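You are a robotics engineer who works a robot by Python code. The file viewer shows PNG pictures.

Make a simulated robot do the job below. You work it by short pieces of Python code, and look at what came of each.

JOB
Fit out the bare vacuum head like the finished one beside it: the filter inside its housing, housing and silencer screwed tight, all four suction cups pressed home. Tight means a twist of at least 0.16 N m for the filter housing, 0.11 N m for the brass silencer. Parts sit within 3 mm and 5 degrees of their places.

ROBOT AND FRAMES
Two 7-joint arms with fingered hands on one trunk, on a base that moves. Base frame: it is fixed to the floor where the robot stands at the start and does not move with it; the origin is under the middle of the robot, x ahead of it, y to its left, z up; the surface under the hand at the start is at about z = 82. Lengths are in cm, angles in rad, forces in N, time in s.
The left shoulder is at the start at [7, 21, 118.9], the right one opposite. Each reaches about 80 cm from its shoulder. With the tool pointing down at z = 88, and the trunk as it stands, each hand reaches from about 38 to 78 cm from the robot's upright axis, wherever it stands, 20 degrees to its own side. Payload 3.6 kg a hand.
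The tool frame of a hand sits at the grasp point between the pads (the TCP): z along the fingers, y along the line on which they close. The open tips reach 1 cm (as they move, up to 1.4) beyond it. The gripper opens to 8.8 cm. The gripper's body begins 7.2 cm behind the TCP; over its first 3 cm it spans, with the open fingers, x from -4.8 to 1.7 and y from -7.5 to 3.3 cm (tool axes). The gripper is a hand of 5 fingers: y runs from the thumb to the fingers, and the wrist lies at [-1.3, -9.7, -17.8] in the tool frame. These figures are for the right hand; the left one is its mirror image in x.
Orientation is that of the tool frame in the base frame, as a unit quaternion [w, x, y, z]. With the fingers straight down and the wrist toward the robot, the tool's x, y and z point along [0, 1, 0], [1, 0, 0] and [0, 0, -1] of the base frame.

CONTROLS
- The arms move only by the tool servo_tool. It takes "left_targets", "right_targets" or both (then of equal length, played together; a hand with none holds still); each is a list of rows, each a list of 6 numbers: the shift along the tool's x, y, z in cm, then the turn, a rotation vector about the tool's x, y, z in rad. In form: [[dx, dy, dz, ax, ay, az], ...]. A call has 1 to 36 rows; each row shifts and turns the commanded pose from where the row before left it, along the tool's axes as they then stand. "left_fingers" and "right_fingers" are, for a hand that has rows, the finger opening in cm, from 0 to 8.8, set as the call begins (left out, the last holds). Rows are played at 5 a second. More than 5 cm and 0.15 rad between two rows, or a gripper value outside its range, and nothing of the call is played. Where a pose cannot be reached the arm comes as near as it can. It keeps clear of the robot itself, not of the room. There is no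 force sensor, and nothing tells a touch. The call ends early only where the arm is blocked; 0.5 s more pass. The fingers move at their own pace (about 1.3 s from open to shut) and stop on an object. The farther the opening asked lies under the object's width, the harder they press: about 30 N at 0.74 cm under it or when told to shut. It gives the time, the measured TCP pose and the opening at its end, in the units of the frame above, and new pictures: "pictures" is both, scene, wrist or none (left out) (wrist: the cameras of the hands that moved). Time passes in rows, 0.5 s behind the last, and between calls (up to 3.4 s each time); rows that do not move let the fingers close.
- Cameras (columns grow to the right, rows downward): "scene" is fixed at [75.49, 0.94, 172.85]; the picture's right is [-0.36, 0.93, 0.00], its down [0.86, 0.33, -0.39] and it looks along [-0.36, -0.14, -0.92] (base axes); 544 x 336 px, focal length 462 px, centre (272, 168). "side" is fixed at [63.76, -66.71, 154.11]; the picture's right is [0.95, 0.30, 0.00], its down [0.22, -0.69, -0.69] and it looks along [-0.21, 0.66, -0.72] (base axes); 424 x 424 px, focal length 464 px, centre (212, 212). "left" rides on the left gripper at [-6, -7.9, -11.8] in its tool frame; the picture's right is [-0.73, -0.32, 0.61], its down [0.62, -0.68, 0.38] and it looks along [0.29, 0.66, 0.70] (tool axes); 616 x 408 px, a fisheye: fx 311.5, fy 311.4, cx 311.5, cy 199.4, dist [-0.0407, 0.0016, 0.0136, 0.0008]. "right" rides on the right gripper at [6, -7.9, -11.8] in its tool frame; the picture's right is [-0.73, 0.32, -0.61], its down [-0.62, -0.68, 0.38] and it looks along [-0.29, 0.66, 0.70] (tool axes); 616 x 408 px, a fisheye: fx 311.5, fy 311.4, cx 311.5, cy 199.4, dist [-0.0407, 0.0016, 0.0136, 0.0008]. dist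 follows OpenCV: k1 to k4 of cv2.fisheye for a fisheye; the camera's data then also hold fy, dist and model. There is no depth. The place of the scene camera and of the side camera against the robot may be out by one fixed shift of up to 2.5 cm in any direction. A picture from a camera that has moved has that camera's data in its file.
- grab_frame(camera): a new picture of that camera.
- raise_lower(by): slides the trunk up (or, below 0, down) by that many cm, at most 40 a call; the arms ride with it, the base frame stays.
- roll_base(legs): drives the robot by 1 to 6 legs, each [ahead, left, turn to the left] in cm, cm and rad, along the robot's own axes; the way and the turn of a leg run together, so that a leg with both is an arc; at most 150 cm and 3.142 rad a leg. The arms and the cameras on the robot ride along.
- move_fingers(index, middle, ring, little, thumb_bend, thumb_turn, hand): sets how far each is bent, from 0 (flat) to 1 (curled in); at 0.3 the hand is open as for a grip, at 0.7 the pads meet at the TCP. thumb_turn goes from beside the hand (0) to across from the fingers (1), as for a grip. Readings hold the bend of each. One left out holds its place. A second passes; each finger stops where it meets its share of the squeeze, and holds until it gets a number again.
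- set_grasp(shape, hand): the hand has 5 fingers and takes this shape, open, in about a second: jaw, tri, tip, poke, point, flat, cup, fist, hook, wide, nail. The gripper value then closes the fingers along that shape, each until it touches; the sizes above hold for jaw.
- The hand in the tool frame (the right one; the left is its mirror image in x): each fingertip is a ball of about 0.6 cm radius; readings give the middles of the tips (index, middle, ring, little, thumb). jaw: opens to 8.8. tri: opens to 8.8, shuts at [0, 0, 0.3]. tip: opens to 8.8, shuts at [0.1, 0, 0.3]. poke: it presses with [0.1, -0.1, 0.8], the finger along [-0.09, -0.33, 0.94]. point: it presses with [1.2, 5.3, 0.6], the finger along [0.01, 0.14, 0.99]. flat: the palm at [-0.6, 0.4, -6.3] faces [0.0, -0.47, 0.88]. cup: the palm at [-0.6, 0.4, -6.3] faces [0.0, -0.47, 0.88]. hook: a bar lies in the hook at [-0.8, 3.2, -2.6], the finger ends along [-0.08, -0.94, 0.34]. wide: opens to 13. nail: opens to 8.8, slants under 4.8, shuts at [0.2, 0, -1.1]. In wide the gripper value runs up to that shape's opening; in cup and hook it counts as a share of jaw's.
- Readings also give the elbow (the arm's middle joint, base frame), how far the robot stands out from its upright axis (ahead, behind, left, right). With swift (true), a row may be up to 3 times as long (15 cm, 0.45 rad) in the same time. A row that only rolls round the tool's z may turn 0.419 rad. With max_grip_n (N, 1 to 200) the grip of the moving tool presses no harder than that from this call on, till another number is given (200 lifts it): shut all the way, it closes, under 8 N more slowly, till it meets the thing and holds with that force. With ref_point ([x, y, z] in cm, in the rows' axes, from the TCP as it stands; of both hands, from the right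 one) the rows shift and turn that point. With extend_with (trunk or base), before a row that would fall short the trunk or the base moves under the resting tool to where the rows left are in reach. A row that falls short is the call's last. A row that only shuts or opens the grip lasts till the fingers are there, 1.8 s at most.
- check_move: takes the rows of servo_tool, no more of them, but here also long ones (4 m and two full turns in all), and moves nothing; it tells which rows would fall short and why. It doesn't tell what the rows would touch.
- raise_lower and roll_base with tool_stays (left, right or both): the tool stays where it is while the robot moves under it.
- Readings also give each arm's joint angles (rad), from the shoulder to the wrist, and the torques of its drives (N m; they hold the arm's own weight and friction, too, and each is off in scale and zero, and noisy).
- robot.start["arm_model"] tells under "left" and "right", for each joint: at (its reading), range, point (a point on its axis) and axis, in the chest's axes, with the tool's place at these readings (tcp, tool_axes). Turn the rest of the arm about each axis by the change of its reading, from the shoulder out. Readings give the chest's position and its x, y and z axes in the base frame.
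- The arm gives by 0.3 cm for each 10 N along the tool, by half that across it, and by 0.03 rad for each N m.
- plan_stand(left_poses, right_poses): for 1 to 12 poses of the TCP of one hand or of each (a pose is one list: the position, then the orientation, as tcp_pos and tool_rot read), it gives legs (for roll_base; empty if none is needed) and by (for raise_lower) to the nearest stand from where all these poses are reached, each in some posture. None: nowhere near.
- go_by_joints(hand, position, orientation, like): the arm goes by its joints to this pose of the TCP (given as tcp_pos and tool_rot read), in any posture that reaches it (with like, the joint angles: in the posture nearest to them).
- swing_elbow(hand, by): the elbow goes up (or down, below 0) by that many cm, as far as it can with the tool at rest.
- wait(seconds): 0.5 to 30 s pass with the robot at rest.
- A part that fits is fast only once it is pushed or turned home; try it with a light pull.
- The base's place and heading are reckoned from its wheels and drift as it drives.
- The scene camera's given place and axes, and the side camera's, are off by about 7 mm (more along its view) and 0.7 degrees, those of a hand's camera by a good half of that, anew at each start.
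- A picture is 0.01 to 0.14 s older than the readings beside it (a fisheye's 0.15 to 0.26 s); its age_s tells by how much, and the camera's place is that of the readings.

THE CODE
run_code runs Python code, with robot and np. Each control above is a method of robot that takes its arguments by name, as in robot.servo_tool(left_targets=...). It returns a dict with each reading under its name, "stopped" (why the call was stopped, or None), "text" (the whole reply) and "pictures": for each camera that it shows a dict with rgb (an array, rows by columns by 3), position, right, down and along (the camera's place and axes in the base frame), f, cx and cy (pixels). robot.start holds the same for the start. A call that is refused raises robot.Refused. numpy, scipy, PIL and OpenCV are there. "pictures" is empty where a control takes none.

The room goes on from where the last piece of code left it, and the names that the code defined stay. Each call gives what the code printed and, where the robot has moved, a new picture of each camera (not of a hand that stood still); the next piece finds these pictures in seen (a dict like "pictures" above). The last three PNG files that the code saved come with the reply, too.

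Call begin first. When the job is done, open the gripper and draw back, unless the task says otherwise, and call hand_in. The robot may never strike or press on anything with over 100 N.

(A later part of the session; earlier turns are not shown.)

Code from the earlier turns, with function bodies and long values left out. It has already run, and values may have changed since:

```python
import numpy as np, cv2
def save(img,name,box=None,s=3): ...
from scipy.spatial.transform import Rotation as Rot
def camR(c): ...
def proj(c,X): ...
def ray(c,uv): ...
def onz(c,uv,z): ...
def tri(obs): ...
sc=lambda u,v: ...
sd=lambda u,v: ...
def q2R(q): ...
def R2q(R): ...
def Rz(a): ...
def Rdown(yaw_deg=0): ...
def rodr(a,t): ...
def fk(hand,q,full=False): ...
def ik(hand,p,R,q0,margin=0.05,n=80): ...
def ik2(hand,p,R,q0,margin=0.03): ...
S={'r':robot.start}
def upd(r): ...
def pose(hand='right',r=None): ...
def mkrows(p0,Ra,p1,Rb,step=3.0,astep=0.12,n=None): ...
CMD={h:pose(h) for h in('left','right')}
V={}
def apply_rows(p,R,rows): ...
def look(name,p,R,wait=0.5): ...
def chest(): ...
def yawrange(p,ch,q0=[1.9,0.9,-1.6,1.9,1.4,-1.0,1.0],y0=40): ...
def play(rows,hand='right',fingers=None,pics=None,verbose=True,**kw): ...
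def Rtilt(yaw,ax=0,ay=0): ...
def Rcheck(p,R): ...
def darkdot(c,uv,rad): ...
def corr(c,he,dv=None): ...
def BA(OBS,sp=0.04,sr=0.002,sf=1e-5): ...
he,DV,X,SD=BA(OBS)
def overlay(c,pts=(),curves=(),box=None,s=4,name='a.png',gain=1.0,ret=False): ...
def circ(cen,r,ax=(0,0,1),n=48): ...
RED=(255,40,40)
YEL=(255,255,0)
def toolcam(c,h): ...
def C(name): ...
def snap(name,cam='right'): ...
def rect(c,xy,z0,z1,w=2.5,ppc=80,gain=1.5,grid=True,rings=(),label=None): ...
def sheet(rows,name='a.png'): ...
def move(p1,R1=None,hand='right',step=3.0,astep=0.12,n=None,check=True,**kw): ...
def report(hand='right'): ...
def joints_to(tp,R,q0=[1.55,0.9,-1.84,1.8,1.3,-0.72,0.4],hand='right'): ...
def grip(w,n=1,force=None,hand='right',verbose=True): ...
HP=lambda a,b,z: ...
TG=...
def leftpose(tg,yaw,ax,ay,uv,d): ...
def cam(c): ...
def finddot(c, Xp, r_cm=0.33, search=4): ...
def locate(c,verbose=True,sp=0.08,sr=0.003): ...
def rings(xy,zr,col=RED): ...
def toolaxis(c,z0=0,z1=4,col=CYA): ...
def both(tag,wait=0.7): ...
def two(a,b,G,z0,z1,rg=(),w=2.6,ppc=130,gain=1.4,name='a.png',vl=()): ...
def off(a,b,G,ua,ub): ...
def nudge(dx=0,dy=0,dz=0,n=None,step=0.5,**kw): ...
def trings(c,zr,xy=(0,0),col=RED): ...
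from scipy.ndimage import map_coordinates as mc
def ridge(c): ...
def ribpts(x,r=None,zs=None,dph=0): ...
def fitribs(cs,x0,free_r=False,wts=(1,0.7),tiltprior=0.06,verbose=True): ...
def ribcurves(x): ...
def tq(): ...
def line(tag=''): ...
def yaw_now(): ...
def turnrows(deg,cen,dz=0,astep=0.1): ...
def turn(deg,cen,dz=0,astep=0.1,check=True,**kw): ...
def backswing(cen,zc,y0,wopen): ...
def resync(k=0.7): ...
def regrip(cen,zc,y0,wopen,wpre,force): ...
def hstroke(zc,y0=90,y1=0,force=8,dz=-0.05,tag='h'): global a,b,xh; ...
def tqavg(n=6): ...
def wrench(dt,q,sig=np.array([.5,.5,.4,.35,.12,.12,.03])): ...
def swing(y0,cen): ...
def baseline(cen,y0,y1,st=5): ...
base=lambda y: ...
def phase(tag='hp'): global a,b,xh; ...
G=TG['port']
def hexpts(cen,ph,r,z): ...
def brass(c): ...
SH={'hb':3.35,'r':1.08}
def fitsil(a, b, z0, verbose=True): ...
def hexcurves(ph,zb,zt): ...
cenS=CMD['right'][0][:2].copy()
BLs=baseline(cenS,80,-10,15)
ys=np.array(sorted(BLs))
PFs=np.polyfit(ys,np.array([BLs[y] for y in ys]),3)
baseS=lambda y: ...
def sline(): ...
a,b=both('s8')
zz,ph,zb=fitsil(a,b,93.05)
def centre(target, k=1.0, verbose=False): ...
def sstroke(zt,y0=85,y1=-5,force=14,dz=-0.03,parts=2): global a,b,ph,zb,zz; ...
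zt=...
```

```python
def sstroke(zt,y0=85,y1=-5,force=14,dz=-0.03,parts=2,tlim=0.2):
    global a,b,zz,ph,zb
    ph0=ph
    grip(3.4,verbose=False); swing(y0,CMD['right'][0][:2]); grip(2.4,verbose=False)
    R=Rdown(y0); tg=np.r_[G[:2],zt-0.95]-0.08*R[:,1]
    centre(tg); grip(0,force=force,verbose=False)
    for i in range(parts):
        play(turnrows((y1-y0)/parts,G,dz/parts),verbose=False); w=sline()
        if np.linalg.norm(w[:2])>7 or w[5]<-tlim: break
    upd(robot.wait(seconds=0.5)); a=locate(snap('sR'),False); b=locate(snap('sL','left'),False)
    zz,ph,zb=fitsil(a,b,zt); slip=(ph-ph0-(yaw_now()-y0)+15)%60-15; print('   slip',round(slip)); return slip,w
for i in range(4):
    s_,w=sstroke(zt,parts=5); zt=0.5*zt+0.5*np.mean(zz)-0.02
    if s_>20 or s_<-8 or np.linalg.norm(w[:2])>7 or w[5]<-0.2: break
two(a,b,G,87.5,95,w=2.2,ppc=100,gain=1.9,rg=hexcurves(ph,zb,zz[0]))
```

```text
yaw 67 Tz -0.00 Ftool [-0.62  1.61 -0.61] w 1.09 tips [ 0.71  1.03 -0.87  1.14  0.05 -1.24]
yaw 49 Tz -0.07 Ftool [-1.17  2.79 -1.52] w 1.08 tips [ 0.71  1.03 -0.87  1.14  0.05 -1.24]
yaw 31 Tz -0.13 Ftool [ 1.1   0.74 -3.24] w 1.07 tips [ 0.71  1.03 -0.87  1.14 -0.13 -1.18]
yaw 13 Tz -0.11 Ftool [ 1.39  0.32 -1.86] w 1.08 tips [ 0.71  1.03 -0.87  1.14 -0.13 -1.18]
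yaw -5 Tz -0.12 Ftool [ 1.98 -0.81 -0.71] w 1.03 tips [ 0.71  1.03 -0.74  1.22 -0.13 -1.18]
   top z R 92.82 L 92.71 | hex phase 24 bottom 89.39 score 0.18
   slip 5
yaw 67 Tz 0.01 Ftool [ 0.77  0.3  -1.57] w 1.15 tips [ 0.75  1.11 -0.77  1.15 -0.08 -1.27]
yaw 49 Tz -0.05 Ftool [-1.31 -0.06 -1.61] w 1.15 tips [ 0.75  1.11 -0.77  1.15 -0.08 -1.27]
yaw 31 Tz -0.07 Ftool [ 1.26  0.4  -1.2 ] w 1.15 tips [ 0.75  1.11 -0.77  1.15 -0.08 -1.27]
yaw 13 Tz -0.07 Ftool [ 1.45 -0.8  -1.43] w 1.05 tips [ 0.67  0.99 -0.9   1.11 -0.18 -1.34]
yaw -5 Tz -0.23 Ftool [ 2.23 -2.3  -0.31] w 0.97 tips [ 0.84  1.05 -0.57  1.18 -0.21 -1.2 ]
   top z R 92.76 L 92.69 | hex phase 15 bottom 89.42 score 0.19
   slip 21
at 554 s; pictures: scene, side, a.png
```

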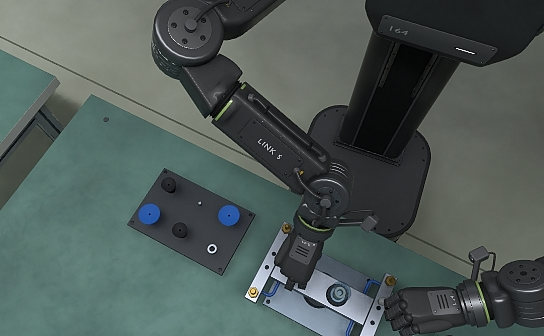

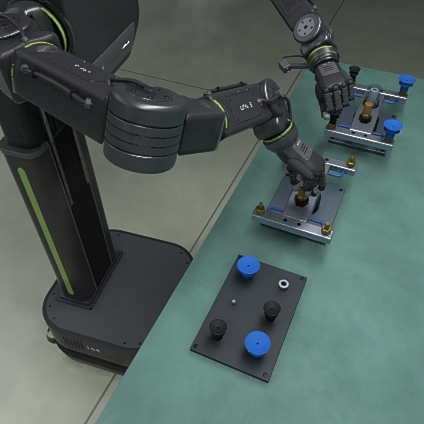

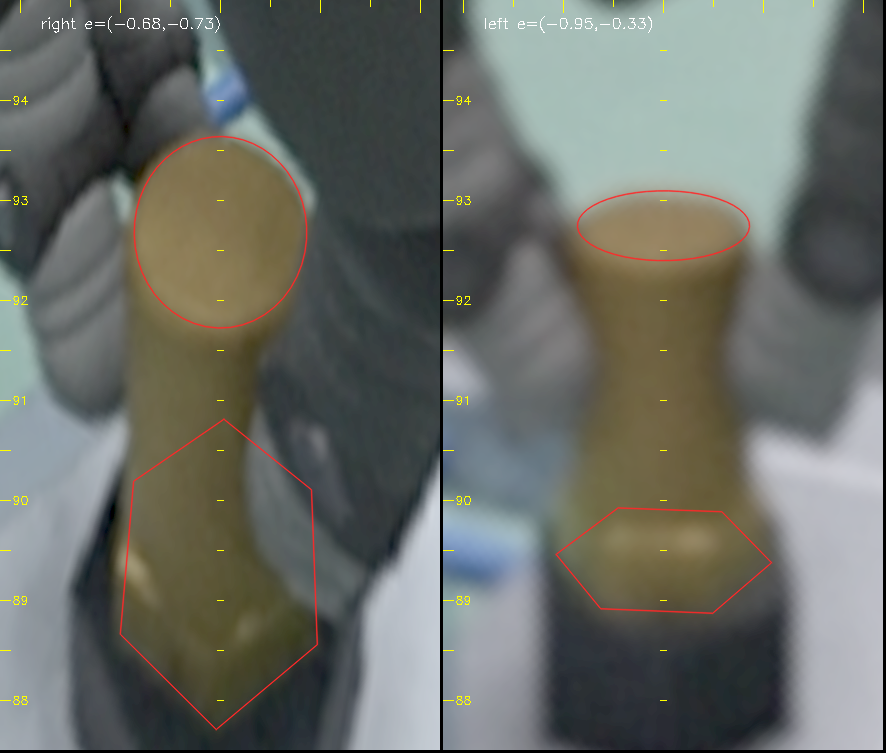

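```python
grip(3.4,verbose=False); swing(60,CMD['right'][0][:2]); grip(2.5,verbose=False)
centre(np.r_[G[:2],91.7]-0.08*Rdown(60)[:,1])
BLs=baseline(G,60,12,6)
ys=np.array(sorted(BLs)); PF2=np.polyfit(ys,np.array([BLs[y] for y in ys]),2)
baseS=lambda y:PF2[0]*y*y+PF2[1]*y+PF2[2]
swing(60,G); upd(robot.wait(seconds=0.5)); centre(np.r_[G[:2],91.7]-0.08*Rdown(60)[:,1],verbose=True)
grip(0,force=20,verbose=False); sline()
a,b=both('st',0.5); fitsil(a,b,92.7)
for i in range(8):
    play(turnrows(-6,G),verbose=False); w1=sline(); upd(robot.wait(seconds=0.5)); w=sline()
    a=locate(snap('sR'),False); b=locate(snap('sL','left'),False); zz,ph,zb=fitsil(a,b,92.7)
    if np.linalg.norm(w[:2])>9 or (w[5]+w1[5])/2<-0.26: break
two(a,b,G,87.5,95,w=2.2,ppc=100,gain=1.9,rg=hexcurves(ph,zb,zz[0]))
```

```text
centred by [-0.09  0.    0.07]
yaw 60 Tz -0.00 Ftool [-0.25 -0.63 -1.05] w 1.16 tips [ 0.74  1.   -0.76  1.22 -0.01 -1.24]
right marks ['hA', 'hB', 'hC', 'hD', 'bNL', 'bNR', 'bFR'] maxres 0.68 d [ 0.05  0.04 -0.05] [3.2 3.7 1. ]
left marks ['hA', 'hB', 'hC', 'bNR'] maxres 0.23 d [-0.03 -0.16  0.04] [-1.9  2.2 -0.5]
tcp by marks [61.43 -0.12 91.63] cmd [61.51 -0.13 91.7 ] tilt [   -5.     2. -1000.]
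   top z R 92.70 L 92.70 | hex phase 15 bottom 89.34 score 0.14
yaw 54 Tz -0.02 Ftool [-1.51  0.55 -1.51] w 1.13 tips [ 0.69  1.03 -0.75  1.27 -0.01 -1.24]
yaw 54 Tz -0.01 Ftool [-1.78  0.53 -1.43] w 1.01 tips [ 0.87  0.98 -0.78  1.18 -0.01 -1.24]
   top z R 92.72 L 92.71 | hex phase 13 bottom 89.36 score 0.14
yaw 48 Tz 0.02 Ftool [-0.08  0.1  -0.44] w 0.98 tips [ 0.9   0.87 -0.52  1.28 -0.06 -1.22]
yaw 48 Tz 0.02 Ftool [-1.29  0.19 -0.54] w 0.97 tips [ 0.9   0.87 -0.7   1.22 -0.06 -1.22]
   top z R 92.70 L 92.69 | hex phase 14 bottom 89.38 score 0.16
yaw 42 Tz -0.14 Ftool [-1.58  0.01 -1.53] w 0.96 tips [ 0.8   0.7  -0.66  1.42 -0.17 -1.2 ]
yaw 42 Tz -0.06 Ftool [-0.87  0.98 -1.36] w 1.00 tips [ 0.84  0.94 -1.11  0.96 -0.12 -1.2 ]
   top z R 92.69 L 92.68 | hex phase 9 bottom 89.42 score 0.17
yaw 36 Tz -0.23 Ftool [ 0.86  2.6  -0.64] w 0.96 tips [ 0.69  1.1  -1.    0.98 -0.03 -1.17]
yaw 36 Tz -0.17 Ftool [ 1.44  0.35 -1.75] w 0.95 tips [ 0.77  1.04 -1.    0.98 -0.03 -1.17]
   top z R 92.71 L 92.68 | hex phase 9 bottom 89.40 score 0.19
yaw 30 Tz -0.23 Ftool [ 1.74  0.92 -0.29] w 1.05 tips [ 0.49  1.2  -0.85  1.01 -0.11 -1.22]
yaw 30 Tz -0.13 Ftool [ 1.6   0.1  -0.69] w 1.05 tips [ 0.49  1.2  -0.85  1.01 -0.11 -1.22]
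   top z R 92.71 L 92.67 | hex phase 11 bottom 89.40 score 0.20
yaw 24 Tz -0.13 Ftool [ 1.46 -1.42 -0.4 ] w 0.98 tips [ 0.49  1.2  -0.8   1.14 -0.2  -1.21]
yaw 24 Tz -0.10 Ftool [ 1.19 -1.57 -0.61] w 0.98 tips [ 0.49  1.2  -0.8   1.14 -0.2  -1.21]
   top z R 92.71 L 92.68 | hex phase 13 bottom 89.44 score 0.20
yaw 18 Tz -0.09 Ftool [-0.14 -3.49 -1.26] w 0.94 tips [ 0.5   1.09 -0.8   1.14 -0.39 -1.2 ]
yaw 18 Tz -0.11 Ftool [ 0.26 -2.08 -0.36] w 0.95 tips [ 0.5   1.09 -0.8   1.14 -0.33 -1.28]
   top z R 92.72 L 92.69 | hex phase 13 bottom 89.40 score 0.20
yaw 12 Tz -0.20 Ftool [ 0.07 -2.25  0.24] w 1.01 tips [ 0.5   1.09 -0.76  1.19 -0.33 -1.28]
yaw 12 Tz -0.14 Ftool [-1.04 -2.97 -0.83] w 1.02 tips [ 0.5   1.09 -0.95  1.19 -0.2  -1.22]
   top z R 92.72 L 92.71 | hex phase 8 bottom 89.40 score 0.21
at 590 s; pictures: scene, right, side, a.png
```

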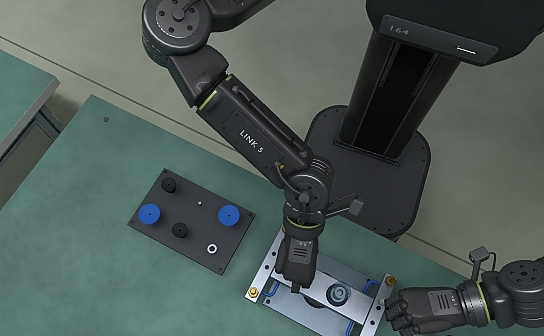

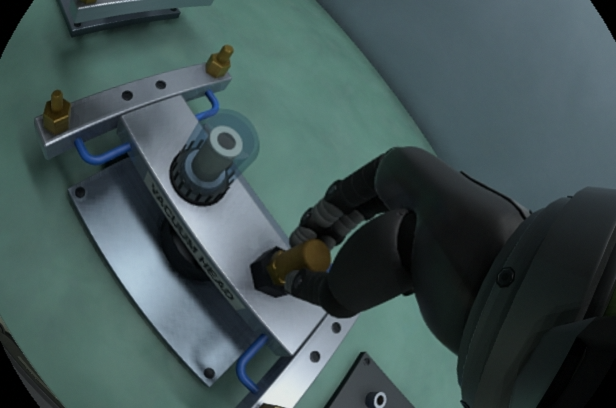

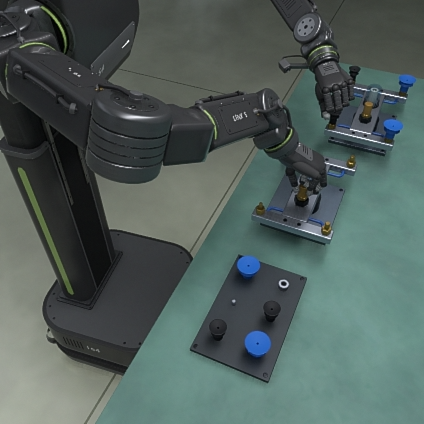

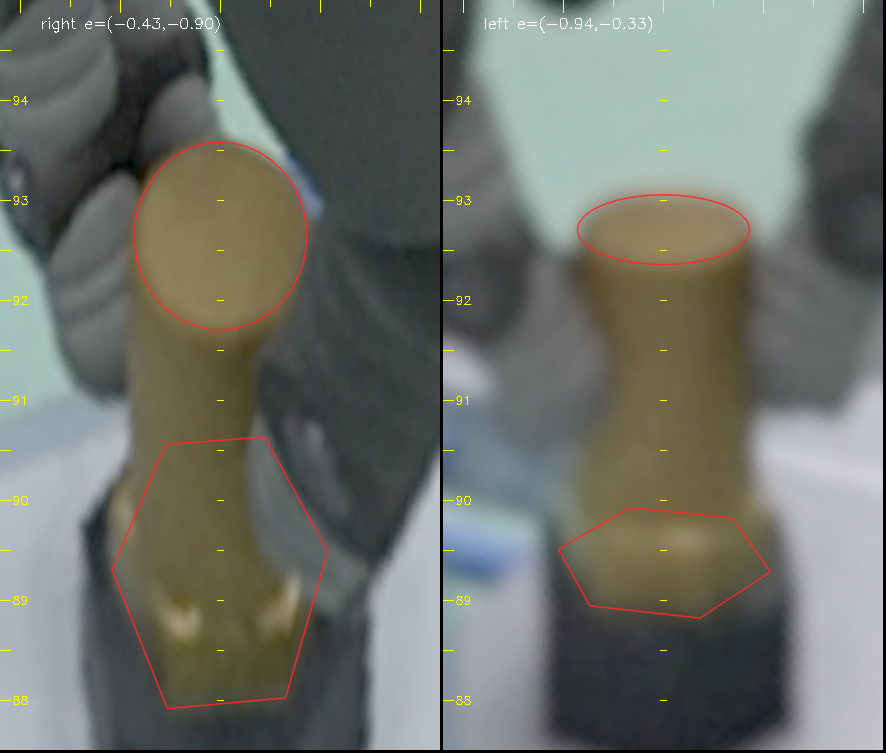

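```python
grip(3.4,verbose=False); swing(60,CMD['right'][0][:2]); grip(2.5,verbose=False)
centre(np.r_[G[:2],91.55]-0.08*Rdown(60)[:,1],verbose=True)
grip(0,force=32,verbose=False); sline()
a,b=both('st',0.5); fitsil(a,b,92.7)
for i in range(4):
    play(turnrows(-12,G,astep=0.11),verbose=False); w1=sline(); print('    dtq',tq()-baseS(yaw_now()))
    if np.linalg.norm(w1[:2])>10 or w1[5]<-0.33: break
upd(robot.wait(seconds=0.5)); w=sline()
a=locate(snap('sR'),False); b=locate(snap('sL','left'),False); zz,ph,zb=fitsil(a,b,92.7)
two(a,b,G,87.5,95,w=2.2,ppc=100,gain=1.9,rg=hexcurves(ph,zb,zz[0]))
```

```text
centred by [ 0.13 -0.06 -0.18]
yaw 60 Tz -0.04 Ftool [-3.82  1.18 -0.46] w 0.62 tips [ 0.91  0.71 -0.9   1.22 -0.01 -1.18]
right marks ['hA', 'hB', 'hC', 'hD', 'bNL', 'bNR', 'bFR'] maxres 0.98 d [ 0.04 -0.02 -0.12] [3.4 3.4 1.5]
left marks ['hA', 'hB', 'hC', 'bNR'] maxres 0.24 d [-0.08 -0.06  0.09] [-2.   3.4 -1.2]
tcp by marks [61.37 -0.12 91.52] cmd [61.51 -0.13 91.55] tilt [   -4.     5. -1000.]
   top z R 92.69 L 92.69 | hex phase 7 bottom 89.34 score 0.14
yaw 48 Tz -0.08 Ftool [-4.39  0.87 -0.86] w 0.59 tips [ 0.78  0.48 -0.73  1.36 -0.27 -1.07]
    dtq [ 1.91  1.26 -0.08 -2.01 -0.63 -0.19 -0.09]
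yaw 36 Tz -0.13 Ftool [-4.89  1.85 -2.66] w 0.62 tips [ 0.81  0.36 -0.73  1.36 -0.46 -1.12]
    dtq [ 2.24  2.21  1.11 -2.31 -0.85 -0.46 -0.04]
yaw 24 Tz -0.01 Ftool [-6.58 -8.9  -1.1 ] w 0.33 tips [ 0.84  0.68 -0.61  0.77  0.97  0.35]
    dtq [-0.84  3.34 -3.09 -0.33  0.38 -1.78 -0.29]
yaw 24 Tz 0.08 Ftool [-7.22 -9.59 -1.03] w 0.19 tips [ 0.84  0.68 -0.61  0.77  0.97  0.35]
   top z R 92.44 L 92.77 | hex phase 4 bottom 89.38 score 0.19
at 602 s; pictures: scene, right, side, a.png
```

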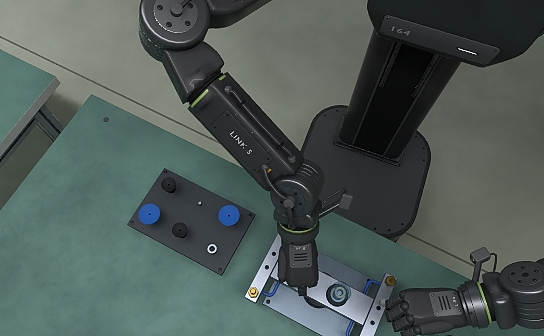

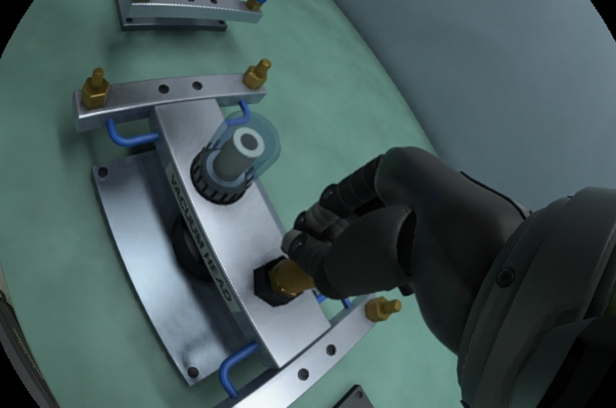

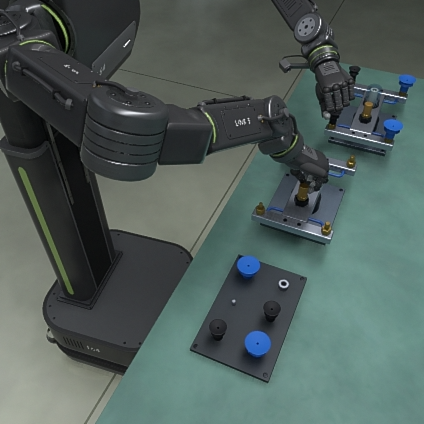

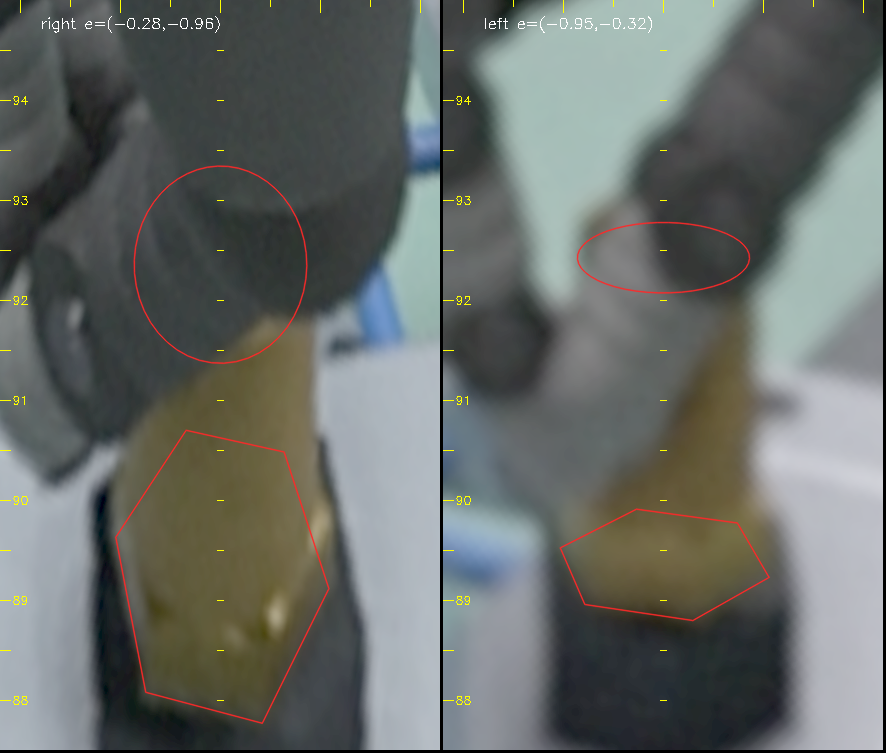

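```python
grip(0,force=2); line()
nudge(0,0,2.8,step=0.4,verbose=False); line()
grip(3.5,force=14); line(); resync()
move([G[0],G[1],95],Rdown(40),verbose=False)
a,b=both('s9'); zz,ph,zb=fitsil(a,b,92.7)
two(a,b,G,87.5,95,w=2.2,ppc=100,gain=1.9,rg=hexcurves(ph,zb,zz[0]))
```

```text
w 0 -> 0.25 bend [0.67, 0.65, 1.0, 1.0, 0.73, 0.97] tips [[0.84, 0.68, 0.49], [-0.77, 1.0, 0.38], [-2.05, -0.25, -5.54], [-3.05, -0.4, -5.94], [0.95, -0.02, 0.0]]
 zc=91.55 err=[0.07 0.43 0.14] rerr=[ 2. -1. -3.] w=0.25 tq=[ 7.92  2.43  1.64 -0.8   0.08 -1.42 -0.24] tipz=[0.49 0.38 0.  ]
 zc=94.35 err=[ 0.08 -0.1  -0.1 ] rerr=[ 4.  2. -7.] w=0.01 tq=[ 9.21 -1.15  5.52  0.47 -0.29  0.15  0.07] tipz=[0.23 0.41 0.37]
w 3.5 -> 3.43 bend [0.54, 0.54, 0.95, 0.96, 0.55, 1.0] tips [[0.69, 2.27, 0.27], [-0.69, 2.28, 0.31], [-2.04, -0.58, -4.68], [-3.09, -0.71, -5.26], [-0.01, -2.43, 0.25]]
 zc=94.35 err=[ 0.07 -0.08 -0.08] rerr=[ 4.  2. -7.] w=3.43 tq=[ 8.9  -0.83  5.46  0.28 -0.25  0.2   0.08] tipz=[0.27 0.31 0.25]
right marks ['hA', 'hB', 'hC', 'hD', 'bNL', 'bNR'] maxres 0.1 d [-0.01 -0.01  0.01] [0.4 0.2 0.9]
left marks ['hA', 'hB', 'hC', 'bNR'] maxres 0.27 d [ 0.05 -0.15  0.12] [-1.1  0.3 -0.2]
tcp by marks [61.51 -0.07 95.15] cmd [61.55 -0.06 95.  ] tilt [    3.    -1. -1000.]
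   top z R 92.67 L 92.71 | hex phase 3 bottom 89.50 score 0.20
at 608 s; pictures: scene, right, side, a.png
```

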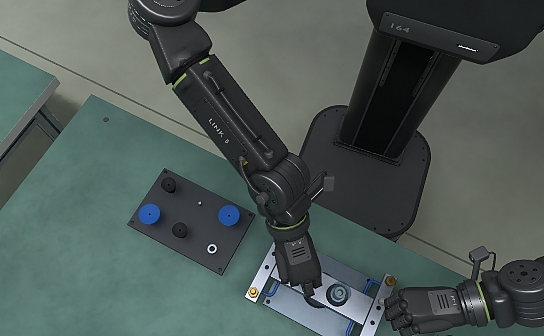

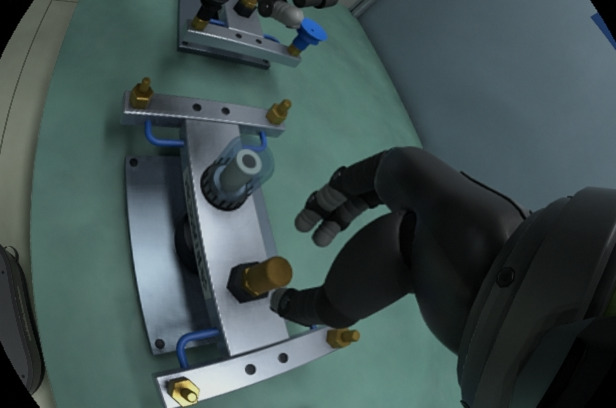

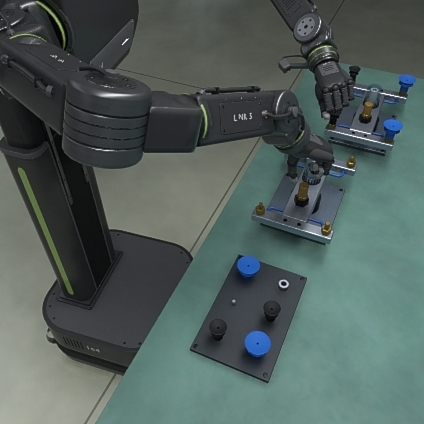

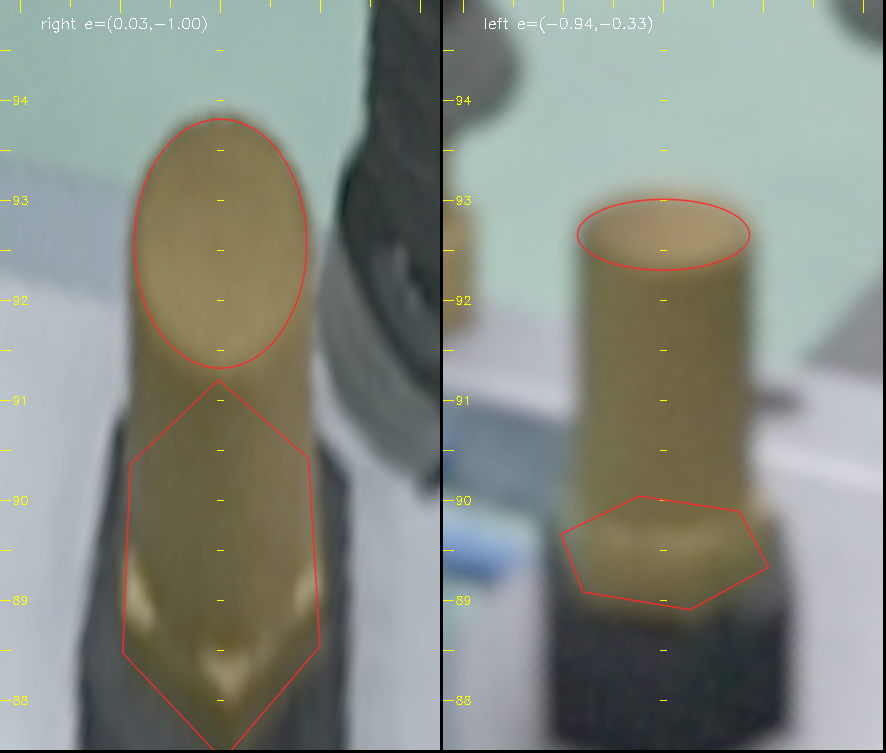

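```python
swing(60,G); move(np.r_[G[:2],91.7]-0.08*Rdown(60)[:,1],step=0.8,verbose=False); grip(2.5,verbose=False)
centre(np.r_[G[:2],91.7]-0.08*Rdown(60)[:,1],verbose=True); upd(robot.wait(seconds=0.5)); centre(np.r_[G[:2],91.7]-0.08*Rdown(60)[:,1],verbose=True)
grip(0,force=18,verbose=False); sline()
for i in range(4):
    play(turnrows(-12,G,astep=0.11),verbose=False); w1=sline(); print('    dtq',tq()-baseS(yaw_now()))
    if np.linalg.norm(w1[:2])>6 or w1[5]<-0.3: break
grip(3.4,verbose=False); resync()
move([G[0],G[1],95],Rdown(40),verbose=False,step=1)
a,b=both('s10'); zz,ph,zb=fitsil(a,b,92.7)
sheet([[rect(locate(V[k],False),G,87.5,94,w=1.8,ppc=120,gain=1.9,label=k) for k in('s9R','s10R')]])
```

```text
centred by [ 0.03 -0.   -0.04]
   centred by [-0.01  0.03  0.03]
yaw 60 Tz 0.07 Ftool [-0.32 -0.43 -1.19] w 1.27 tips [ 0.71  1.08 -0.86  1.26  0.11 -1.17]
yaw 48 Tz -0.07 Ftool [-1.45  1.93 -1.12] w 1.17 tips [ 0.87  0.99 -0.68  1.15 -0.17 -1.19]
    dtq [ 1.34 -0.03  0.79 -0.96 -0.18  0.25  0.03]
yaw 36 Tz -0.18 Ftool [-1.48  0.59 -0.66] w 1.07 tips [ 0.73  0.93 -0.76  1.22 -0.42 -1.25]
    dtq [ 0.35  1.06  0.5  -0.73 -0.26 -0.18  0.1 ]
yaw 24 Tz -0.24 Ftool [-0.65  0.99 -0.77] w 1.12 tips [ 0.73  1.01 -0.76  1.22 -0.25 -1.19]
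    dtq [ 0.27  0.57  0.74 -0.57 -0.23 -0.22  0.16]
yaw 12 Tz -0.04 Ftool [-4.26 -5.52 -0.86] w 0.99 tips [ 0.53  0.79 -1.01  1.18  0.97  0.36]
    dtq [-0.23  1.57 -2.16  0.26  0.59 -0.95 -0.14]
right marks ['hA', 'hB', 'hC', 'hD', 'bNL', 'bNR'] maxres 0.16 d [-0.06 -0.06 -0.03] [-0.4  0.2  1.9]
left marks ['hA', 'hB', 'hC', 'bNR'] maxres 0.27 d [ 0.05 -0.16  0.12] [-1.2  0.2 -0.3]
tcp by marks [61.65 -0.07 95.1 ] cmd [61.55 -0.06 95.  ] tilt [    6.     4. -1000.]
   top z R 92.68 L 92.71 | hex phase 1 bottom 89.50 score 0.20
at 621 s; pictures: scene, side, a.png
```

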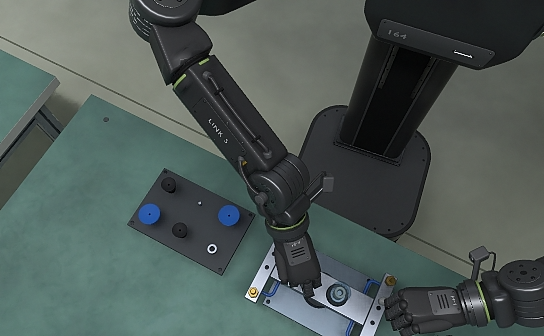

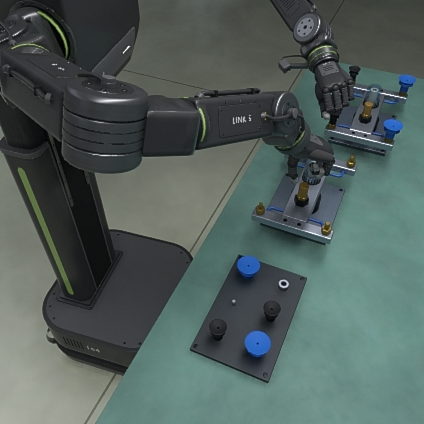

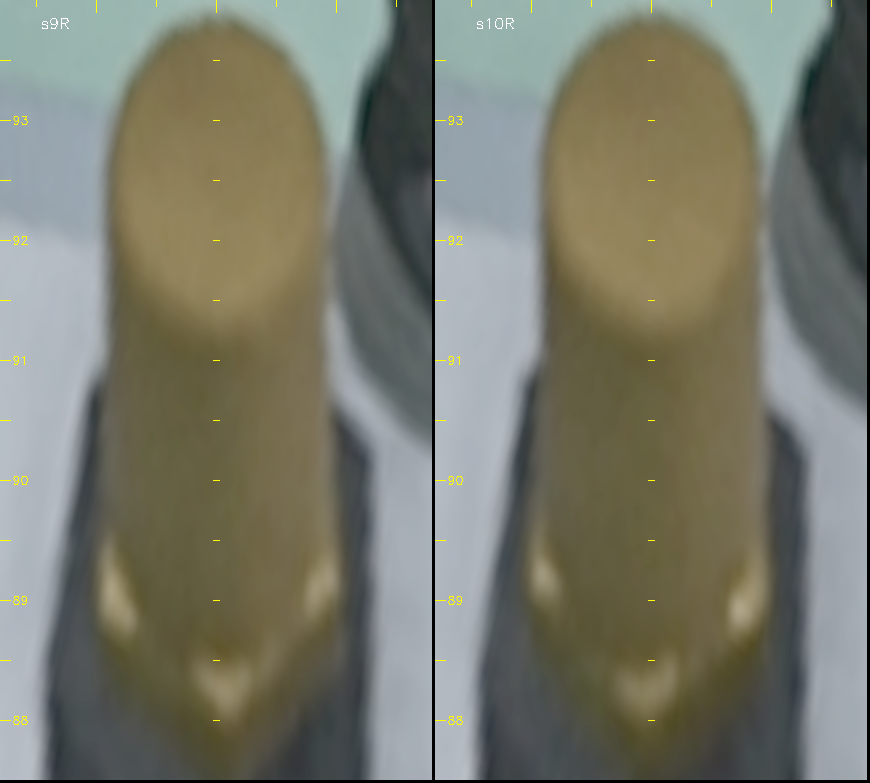

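```python
resync()
def cuprings(K,kind,z0=82.8,col=RED):
    rs={'black':(.8,1.25,1.45),'blue':(.95,1.75,2.05)}[kind]
    return [(circ([K[0],K[1],z0],rs[0]),col),(circ([K[0],K[1],z0+1.9],rs[1]),col),(circ([K[0],K[1],z0+3.2],rs[2]),col),(circ([K[0],K[1],z0+2.94],.16),col)]
def hovercup(name,kind,yaw=30):
    K=X[name]; p=CMD['right'][0]
    move([p[0],p[1],98],verbose=False,step=2)
    move([K[0],K[1],96],Rdown(yaw),fingers={'black':4.4,'blue':5.6}[kind],verbose=False)
    move([K[0],K[1],87.8],step=2,verbose=False); upd(robot.wait(seconds=0.7)); report()
    c=cam(snap('k0')); u=darkdot(c,proj(c,K),5); Kp=onz(c,u,K[2]); print('cup seen at',Kp,'tcp',c['tp'])
    return c,Kp
c,Kp=hovercup('blackA','black')
d=Kp-c['tp']-0.07*c['tR'][:,1]; print(d)
nudge(d[0],d[1],85.45-c['tp'][2],step=0.6)
upd(robot.wait(seconds=0.5)); c0=cam(snap('k1'))
grip(3.3); grip(0,force=6); upd(robot.wait(seconds=0.8)); line(); print(S['r']['right_fingertips'])
c1=cam(snap('k2')); print(c1['tp'])
sheet([[overlay(cc,curves=cuprings(Kp,'black'),box=(240,190,370,320),s=5,gain=2,ret=True) for cc in(c0,c1)]])
```

```text
t=627.8 p=[ 60.98 -24.7   87.94] err=[-0.15  0.01  0.14] rerr=[-2.  1.  3.] w=4.37 q=[ 1.75  1.16 -2.21  1.66  1.67 -0.45 -0.1 ]
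cup seen at [ 61.03 -24.59  85.73] tcp [ 60.91 -24.65  87.93]
[ 0.07  0.02 -2.2 ]
t=629.2 p=[ 61.02 -24.71  85.43] err=[-0.18 -0.02  0.11] rerr=[1. 2. 3.] w=4.37 q=[ 1.68  1.13 -2.2   1.62  1.68 -0.39 -0.12]
w 3.3 -> 3.27 bend [0.55, 0.55, 0.95, 0.96, 0.55, 1.0] tips [[0.7, 2.2, 0.28], [-0.75, 2.29, 0.34], [-2.03, -0.63, -4.59], [-3.01, -0.7, -5.26], [0.01, -2.22, 0.21]]
w 0 -> 1.5 bend [0.62, 0.63, 0.99, 1.0, 0.62, 1.0] tips [[0.62, 1.33, 0.46], [-0.81, 1.4, 0.38], [-2.04, -0.59, -5.2], [-3.01, -0.75, -5.52], [0.01, -1.6, 0.3]]
 zc=85.32 err=[-0.18 -0.02  0.12] rerr=[1. 2. 3.] w=1.6 tq=[ 6.85 -0.95  5.1   0.18 -0.03  0.32  0.09] tipz=[0.36 0.38 0.3 ]
[[0.69, 1.38, 0.36], [-0.81, 1.4, 0.38], [-2.13, -0.49, -5.42], [-3.1, -0.55, -5.92], [0.01, -1.6, 0.3]]
[ 61.14 -24.65  85.5 ]
at 633 s; pictures: scene, right, side, a.png
```

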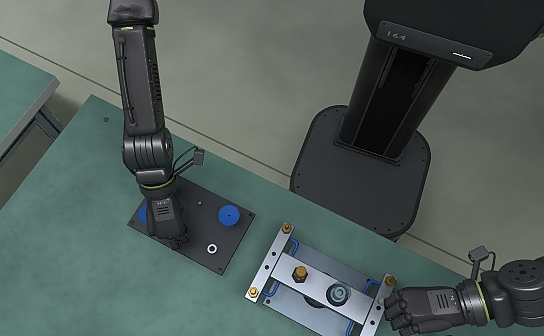

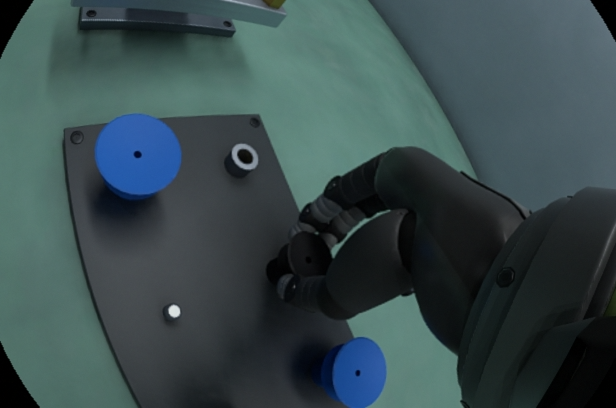

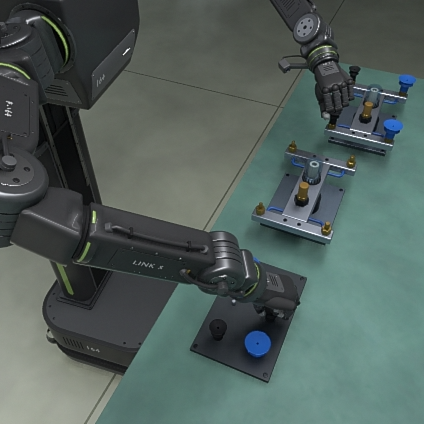

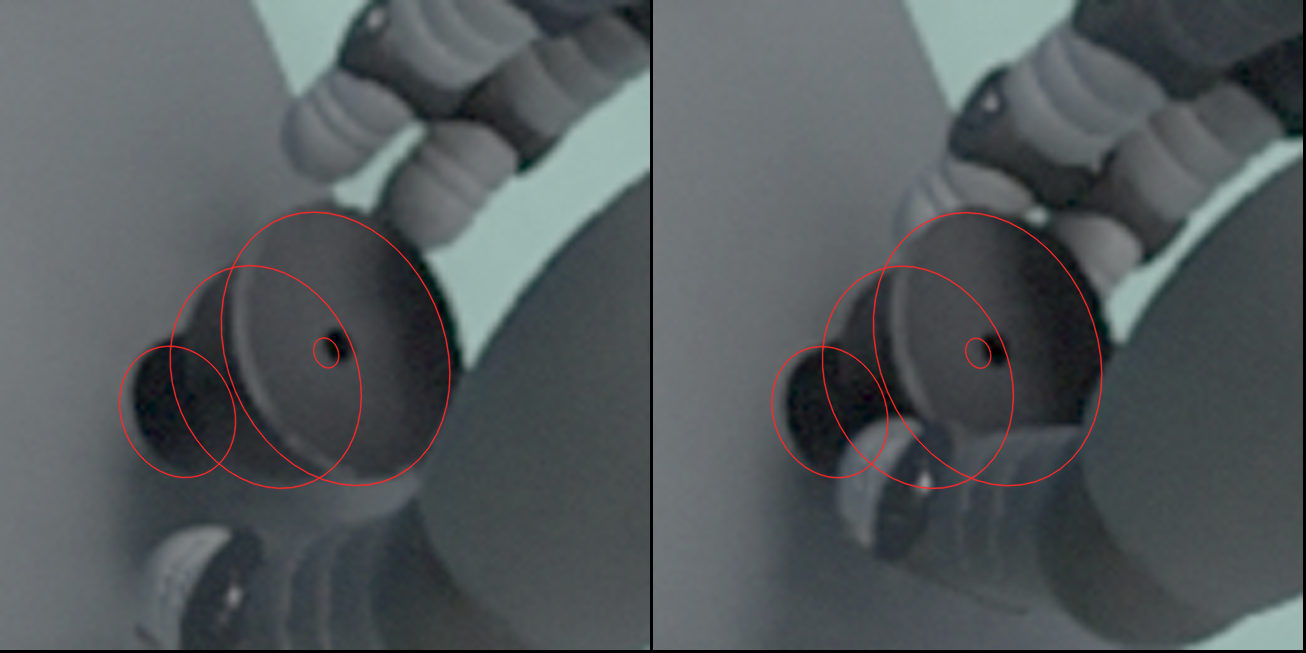

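```python
def carry(tgname,yaw=30,zoff=2.65,gap=0.9):
    global G
    nudge(0,0,2.0,step=0.4,verbose=False,max_grip_n=9); line('lifted'); upd(robot.wait(seconds=0.5)); snap('k3')
    p=CMD['right'][0]; move([p[0],p[1],98.5],step=2.2,verbose=False)
    G=TG[tgname]
    move([G[0],G[1],98.5],Rdown(yaw),verbose=False); move([G[0],G[1],G[2]+zoff+gap],step=1.2)
carry('n1')
a,b=both('c1')
sheet([[overlay(V[k],box=(240,190,370,320),s=4,gain=2,ret=True) for k in('k2','k3','c1R')]],'b.png')
two(a,b,G,88,96.5,w=2.4,ppc=120,gain=2.1,rg=cuprings(G,'black',91.45)+[(90.55,.3,YEL)],vl=(-.8,.8))
```

```text
lifted zc=87.32 err=[-0.14  0.01  0.06] rerr=[-2.  1. -0.] w=1.62 tq=[ 7.17 -1.45  5.92  0.2   0.07  0.33  0.05] tipz=[0.25 0.32 0.24]
t=640.8 p=[54.15 -5.26 93.96] err=[-0.14 -0.01 -0.14] rerr=[-2.  1.  3.] w=1.59 q=[ 1.8   0.93 -2.08  2.18  0.92 -0.79  1.02]
right marks ['hA', 'hB', 'bNL', 'bNR'] maxres 0.14 d [-0.07 -0.06 -0.07] [-1.7  1.  -0.1]
left marks ['hA', 'hB', 'hC', 'bNR'] maxres 0.25 d [ 0.04 -0.14  0.08] [-1.3  1.2 -0.5]
tcp by marks [54.13 -5.25 94.07] cmd [54.29 -5.25 94.1 ] tilt [   -4.    -2. -1000.]
at 641 s; pictures: scene, right, side, b.png, a.png
```

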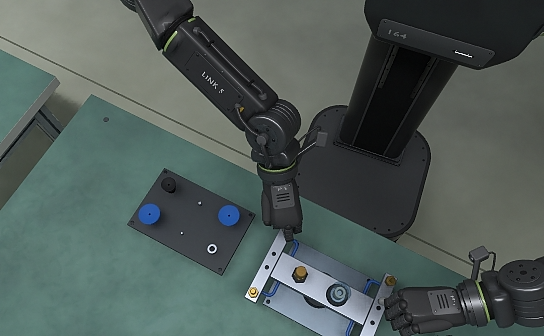

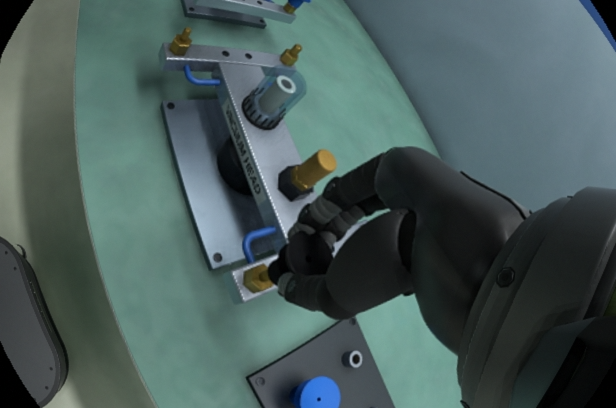

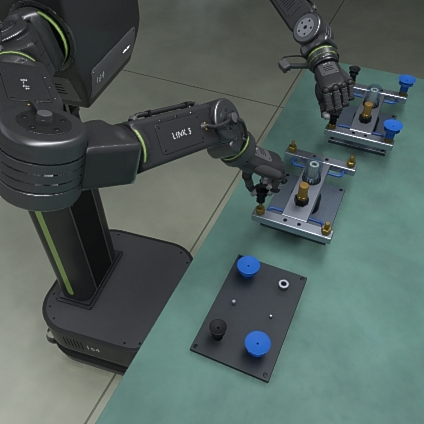

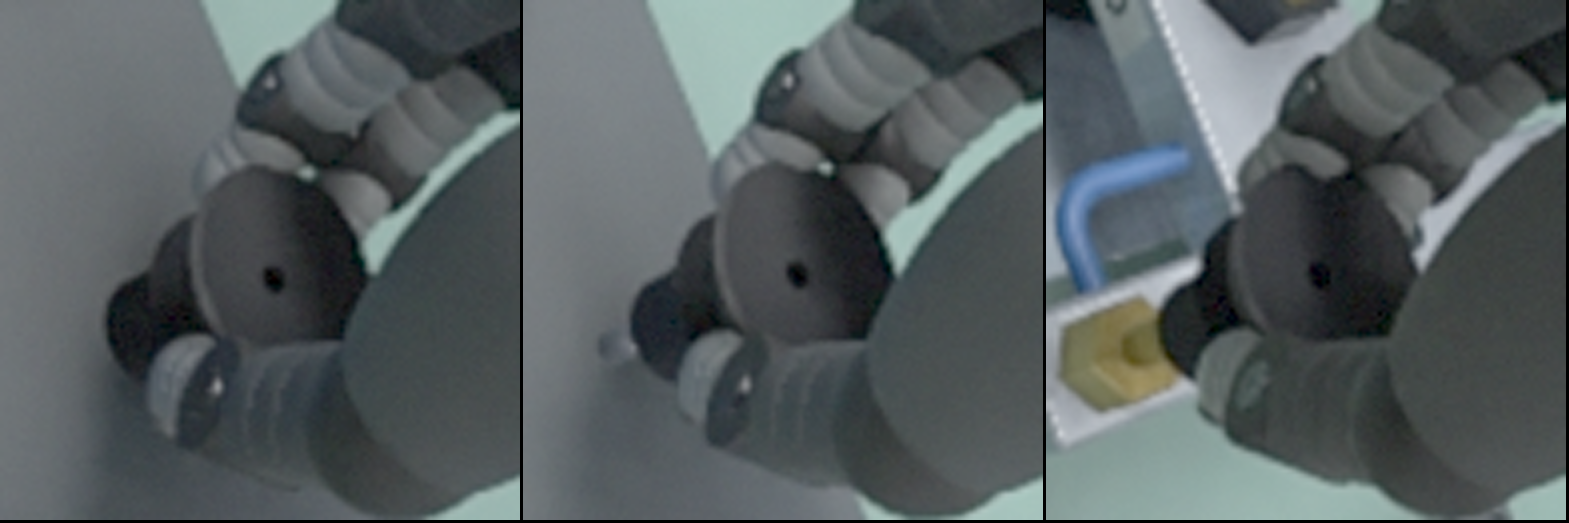

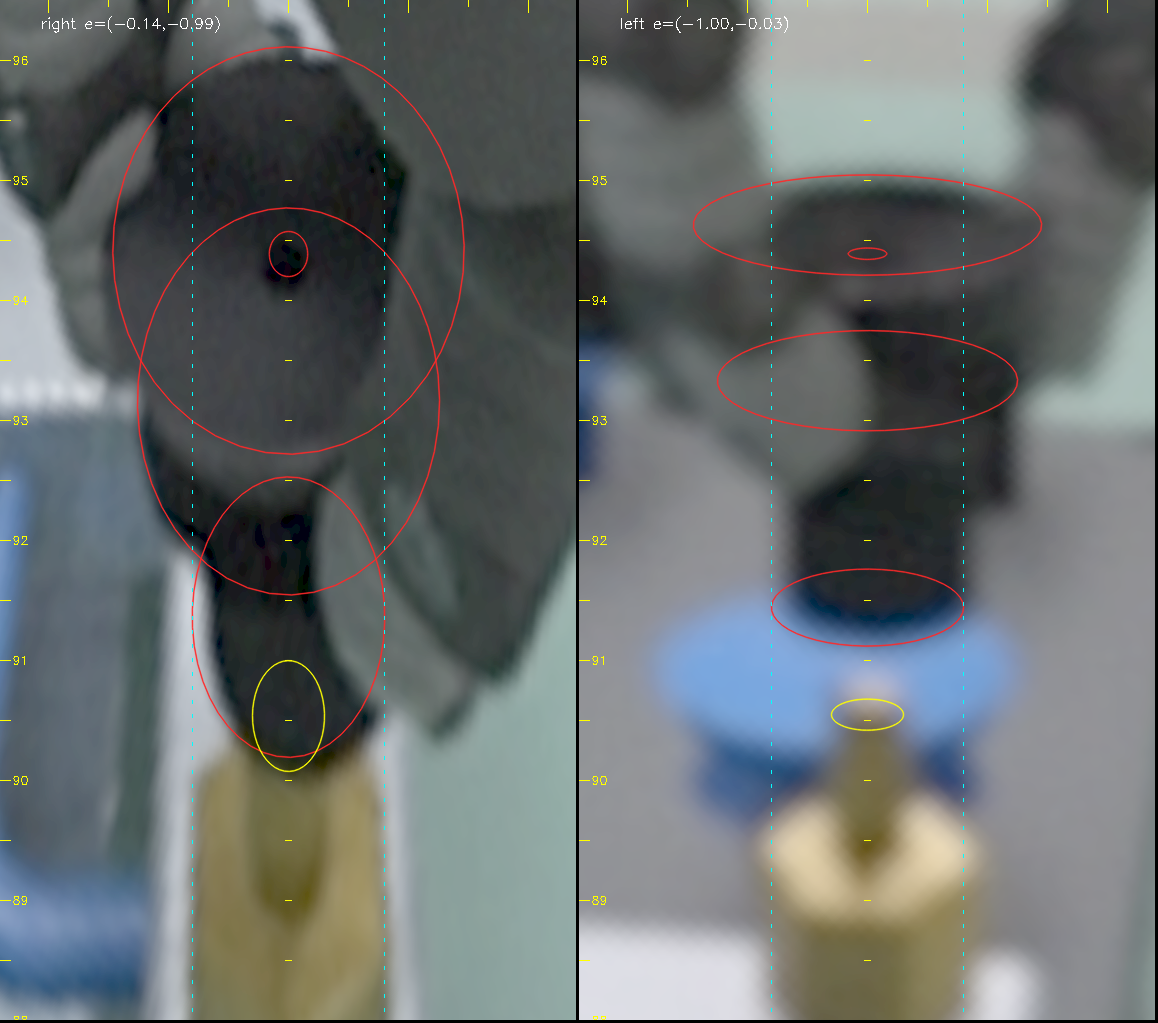

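```python
def fixpose(bot,top,zb,dz,L=2.95,**kw):
    # bot/top: xy offsets of the part's lower end and top from the target axis
    ax=np.r_[np.array(top)-np.array(bot),L]; ax/=np.linalg.norm(ax); rv=np.cross(ax,[0,0,1.]); M=Rot.from_rotvec(rv).as_matrix()
    p,R=CMD['right']; lever=np.array([0,0,a['tp'][2]-zb])
    print('tilt fix deg',np.degrees(rv),'shift',-np.array(bot))
    move(p+M@lever-lever+[-bot[0],-bot[1],0],M@R,verbose=False,step=0.3,astep=0.03)
    if dz: nudge(0,0,dz,step=0.25,verbose=False)
fixpose(off(a,b,G,0.16,0.11),off(a,b,G,-0.03,0.09),91.45,-0.6)
a,b=both('c2')
two(a,b,G,88,96,w=2.2,ppc=130,gain=2.1,rg=cuprings(G,'black',90.85),vl=(-.8,.8))
```

```text
tilt fix deg [ 3.68 -0.27  0.  ] shift [0.11 0.15]
right marks ['hA', 'hB', 'bNL', 'bNR'] maxres 0.13 d [-0.05 -0.13  0.04] [ 0.7 -0.5 -0.7]
left marks ['hA', 'hB', 'hC', 'bNR'] maxres 0.25 d [ 0.03 -0.14  0.08] [-1.1  1.3 -0.5]
tcp by marks [54.28 -5.27 93.38] cmd [54.38 -5.27 93.49] tilt [  -1.   62. -998.]
at 644 s; pictures: scene, right, side, a.png
```

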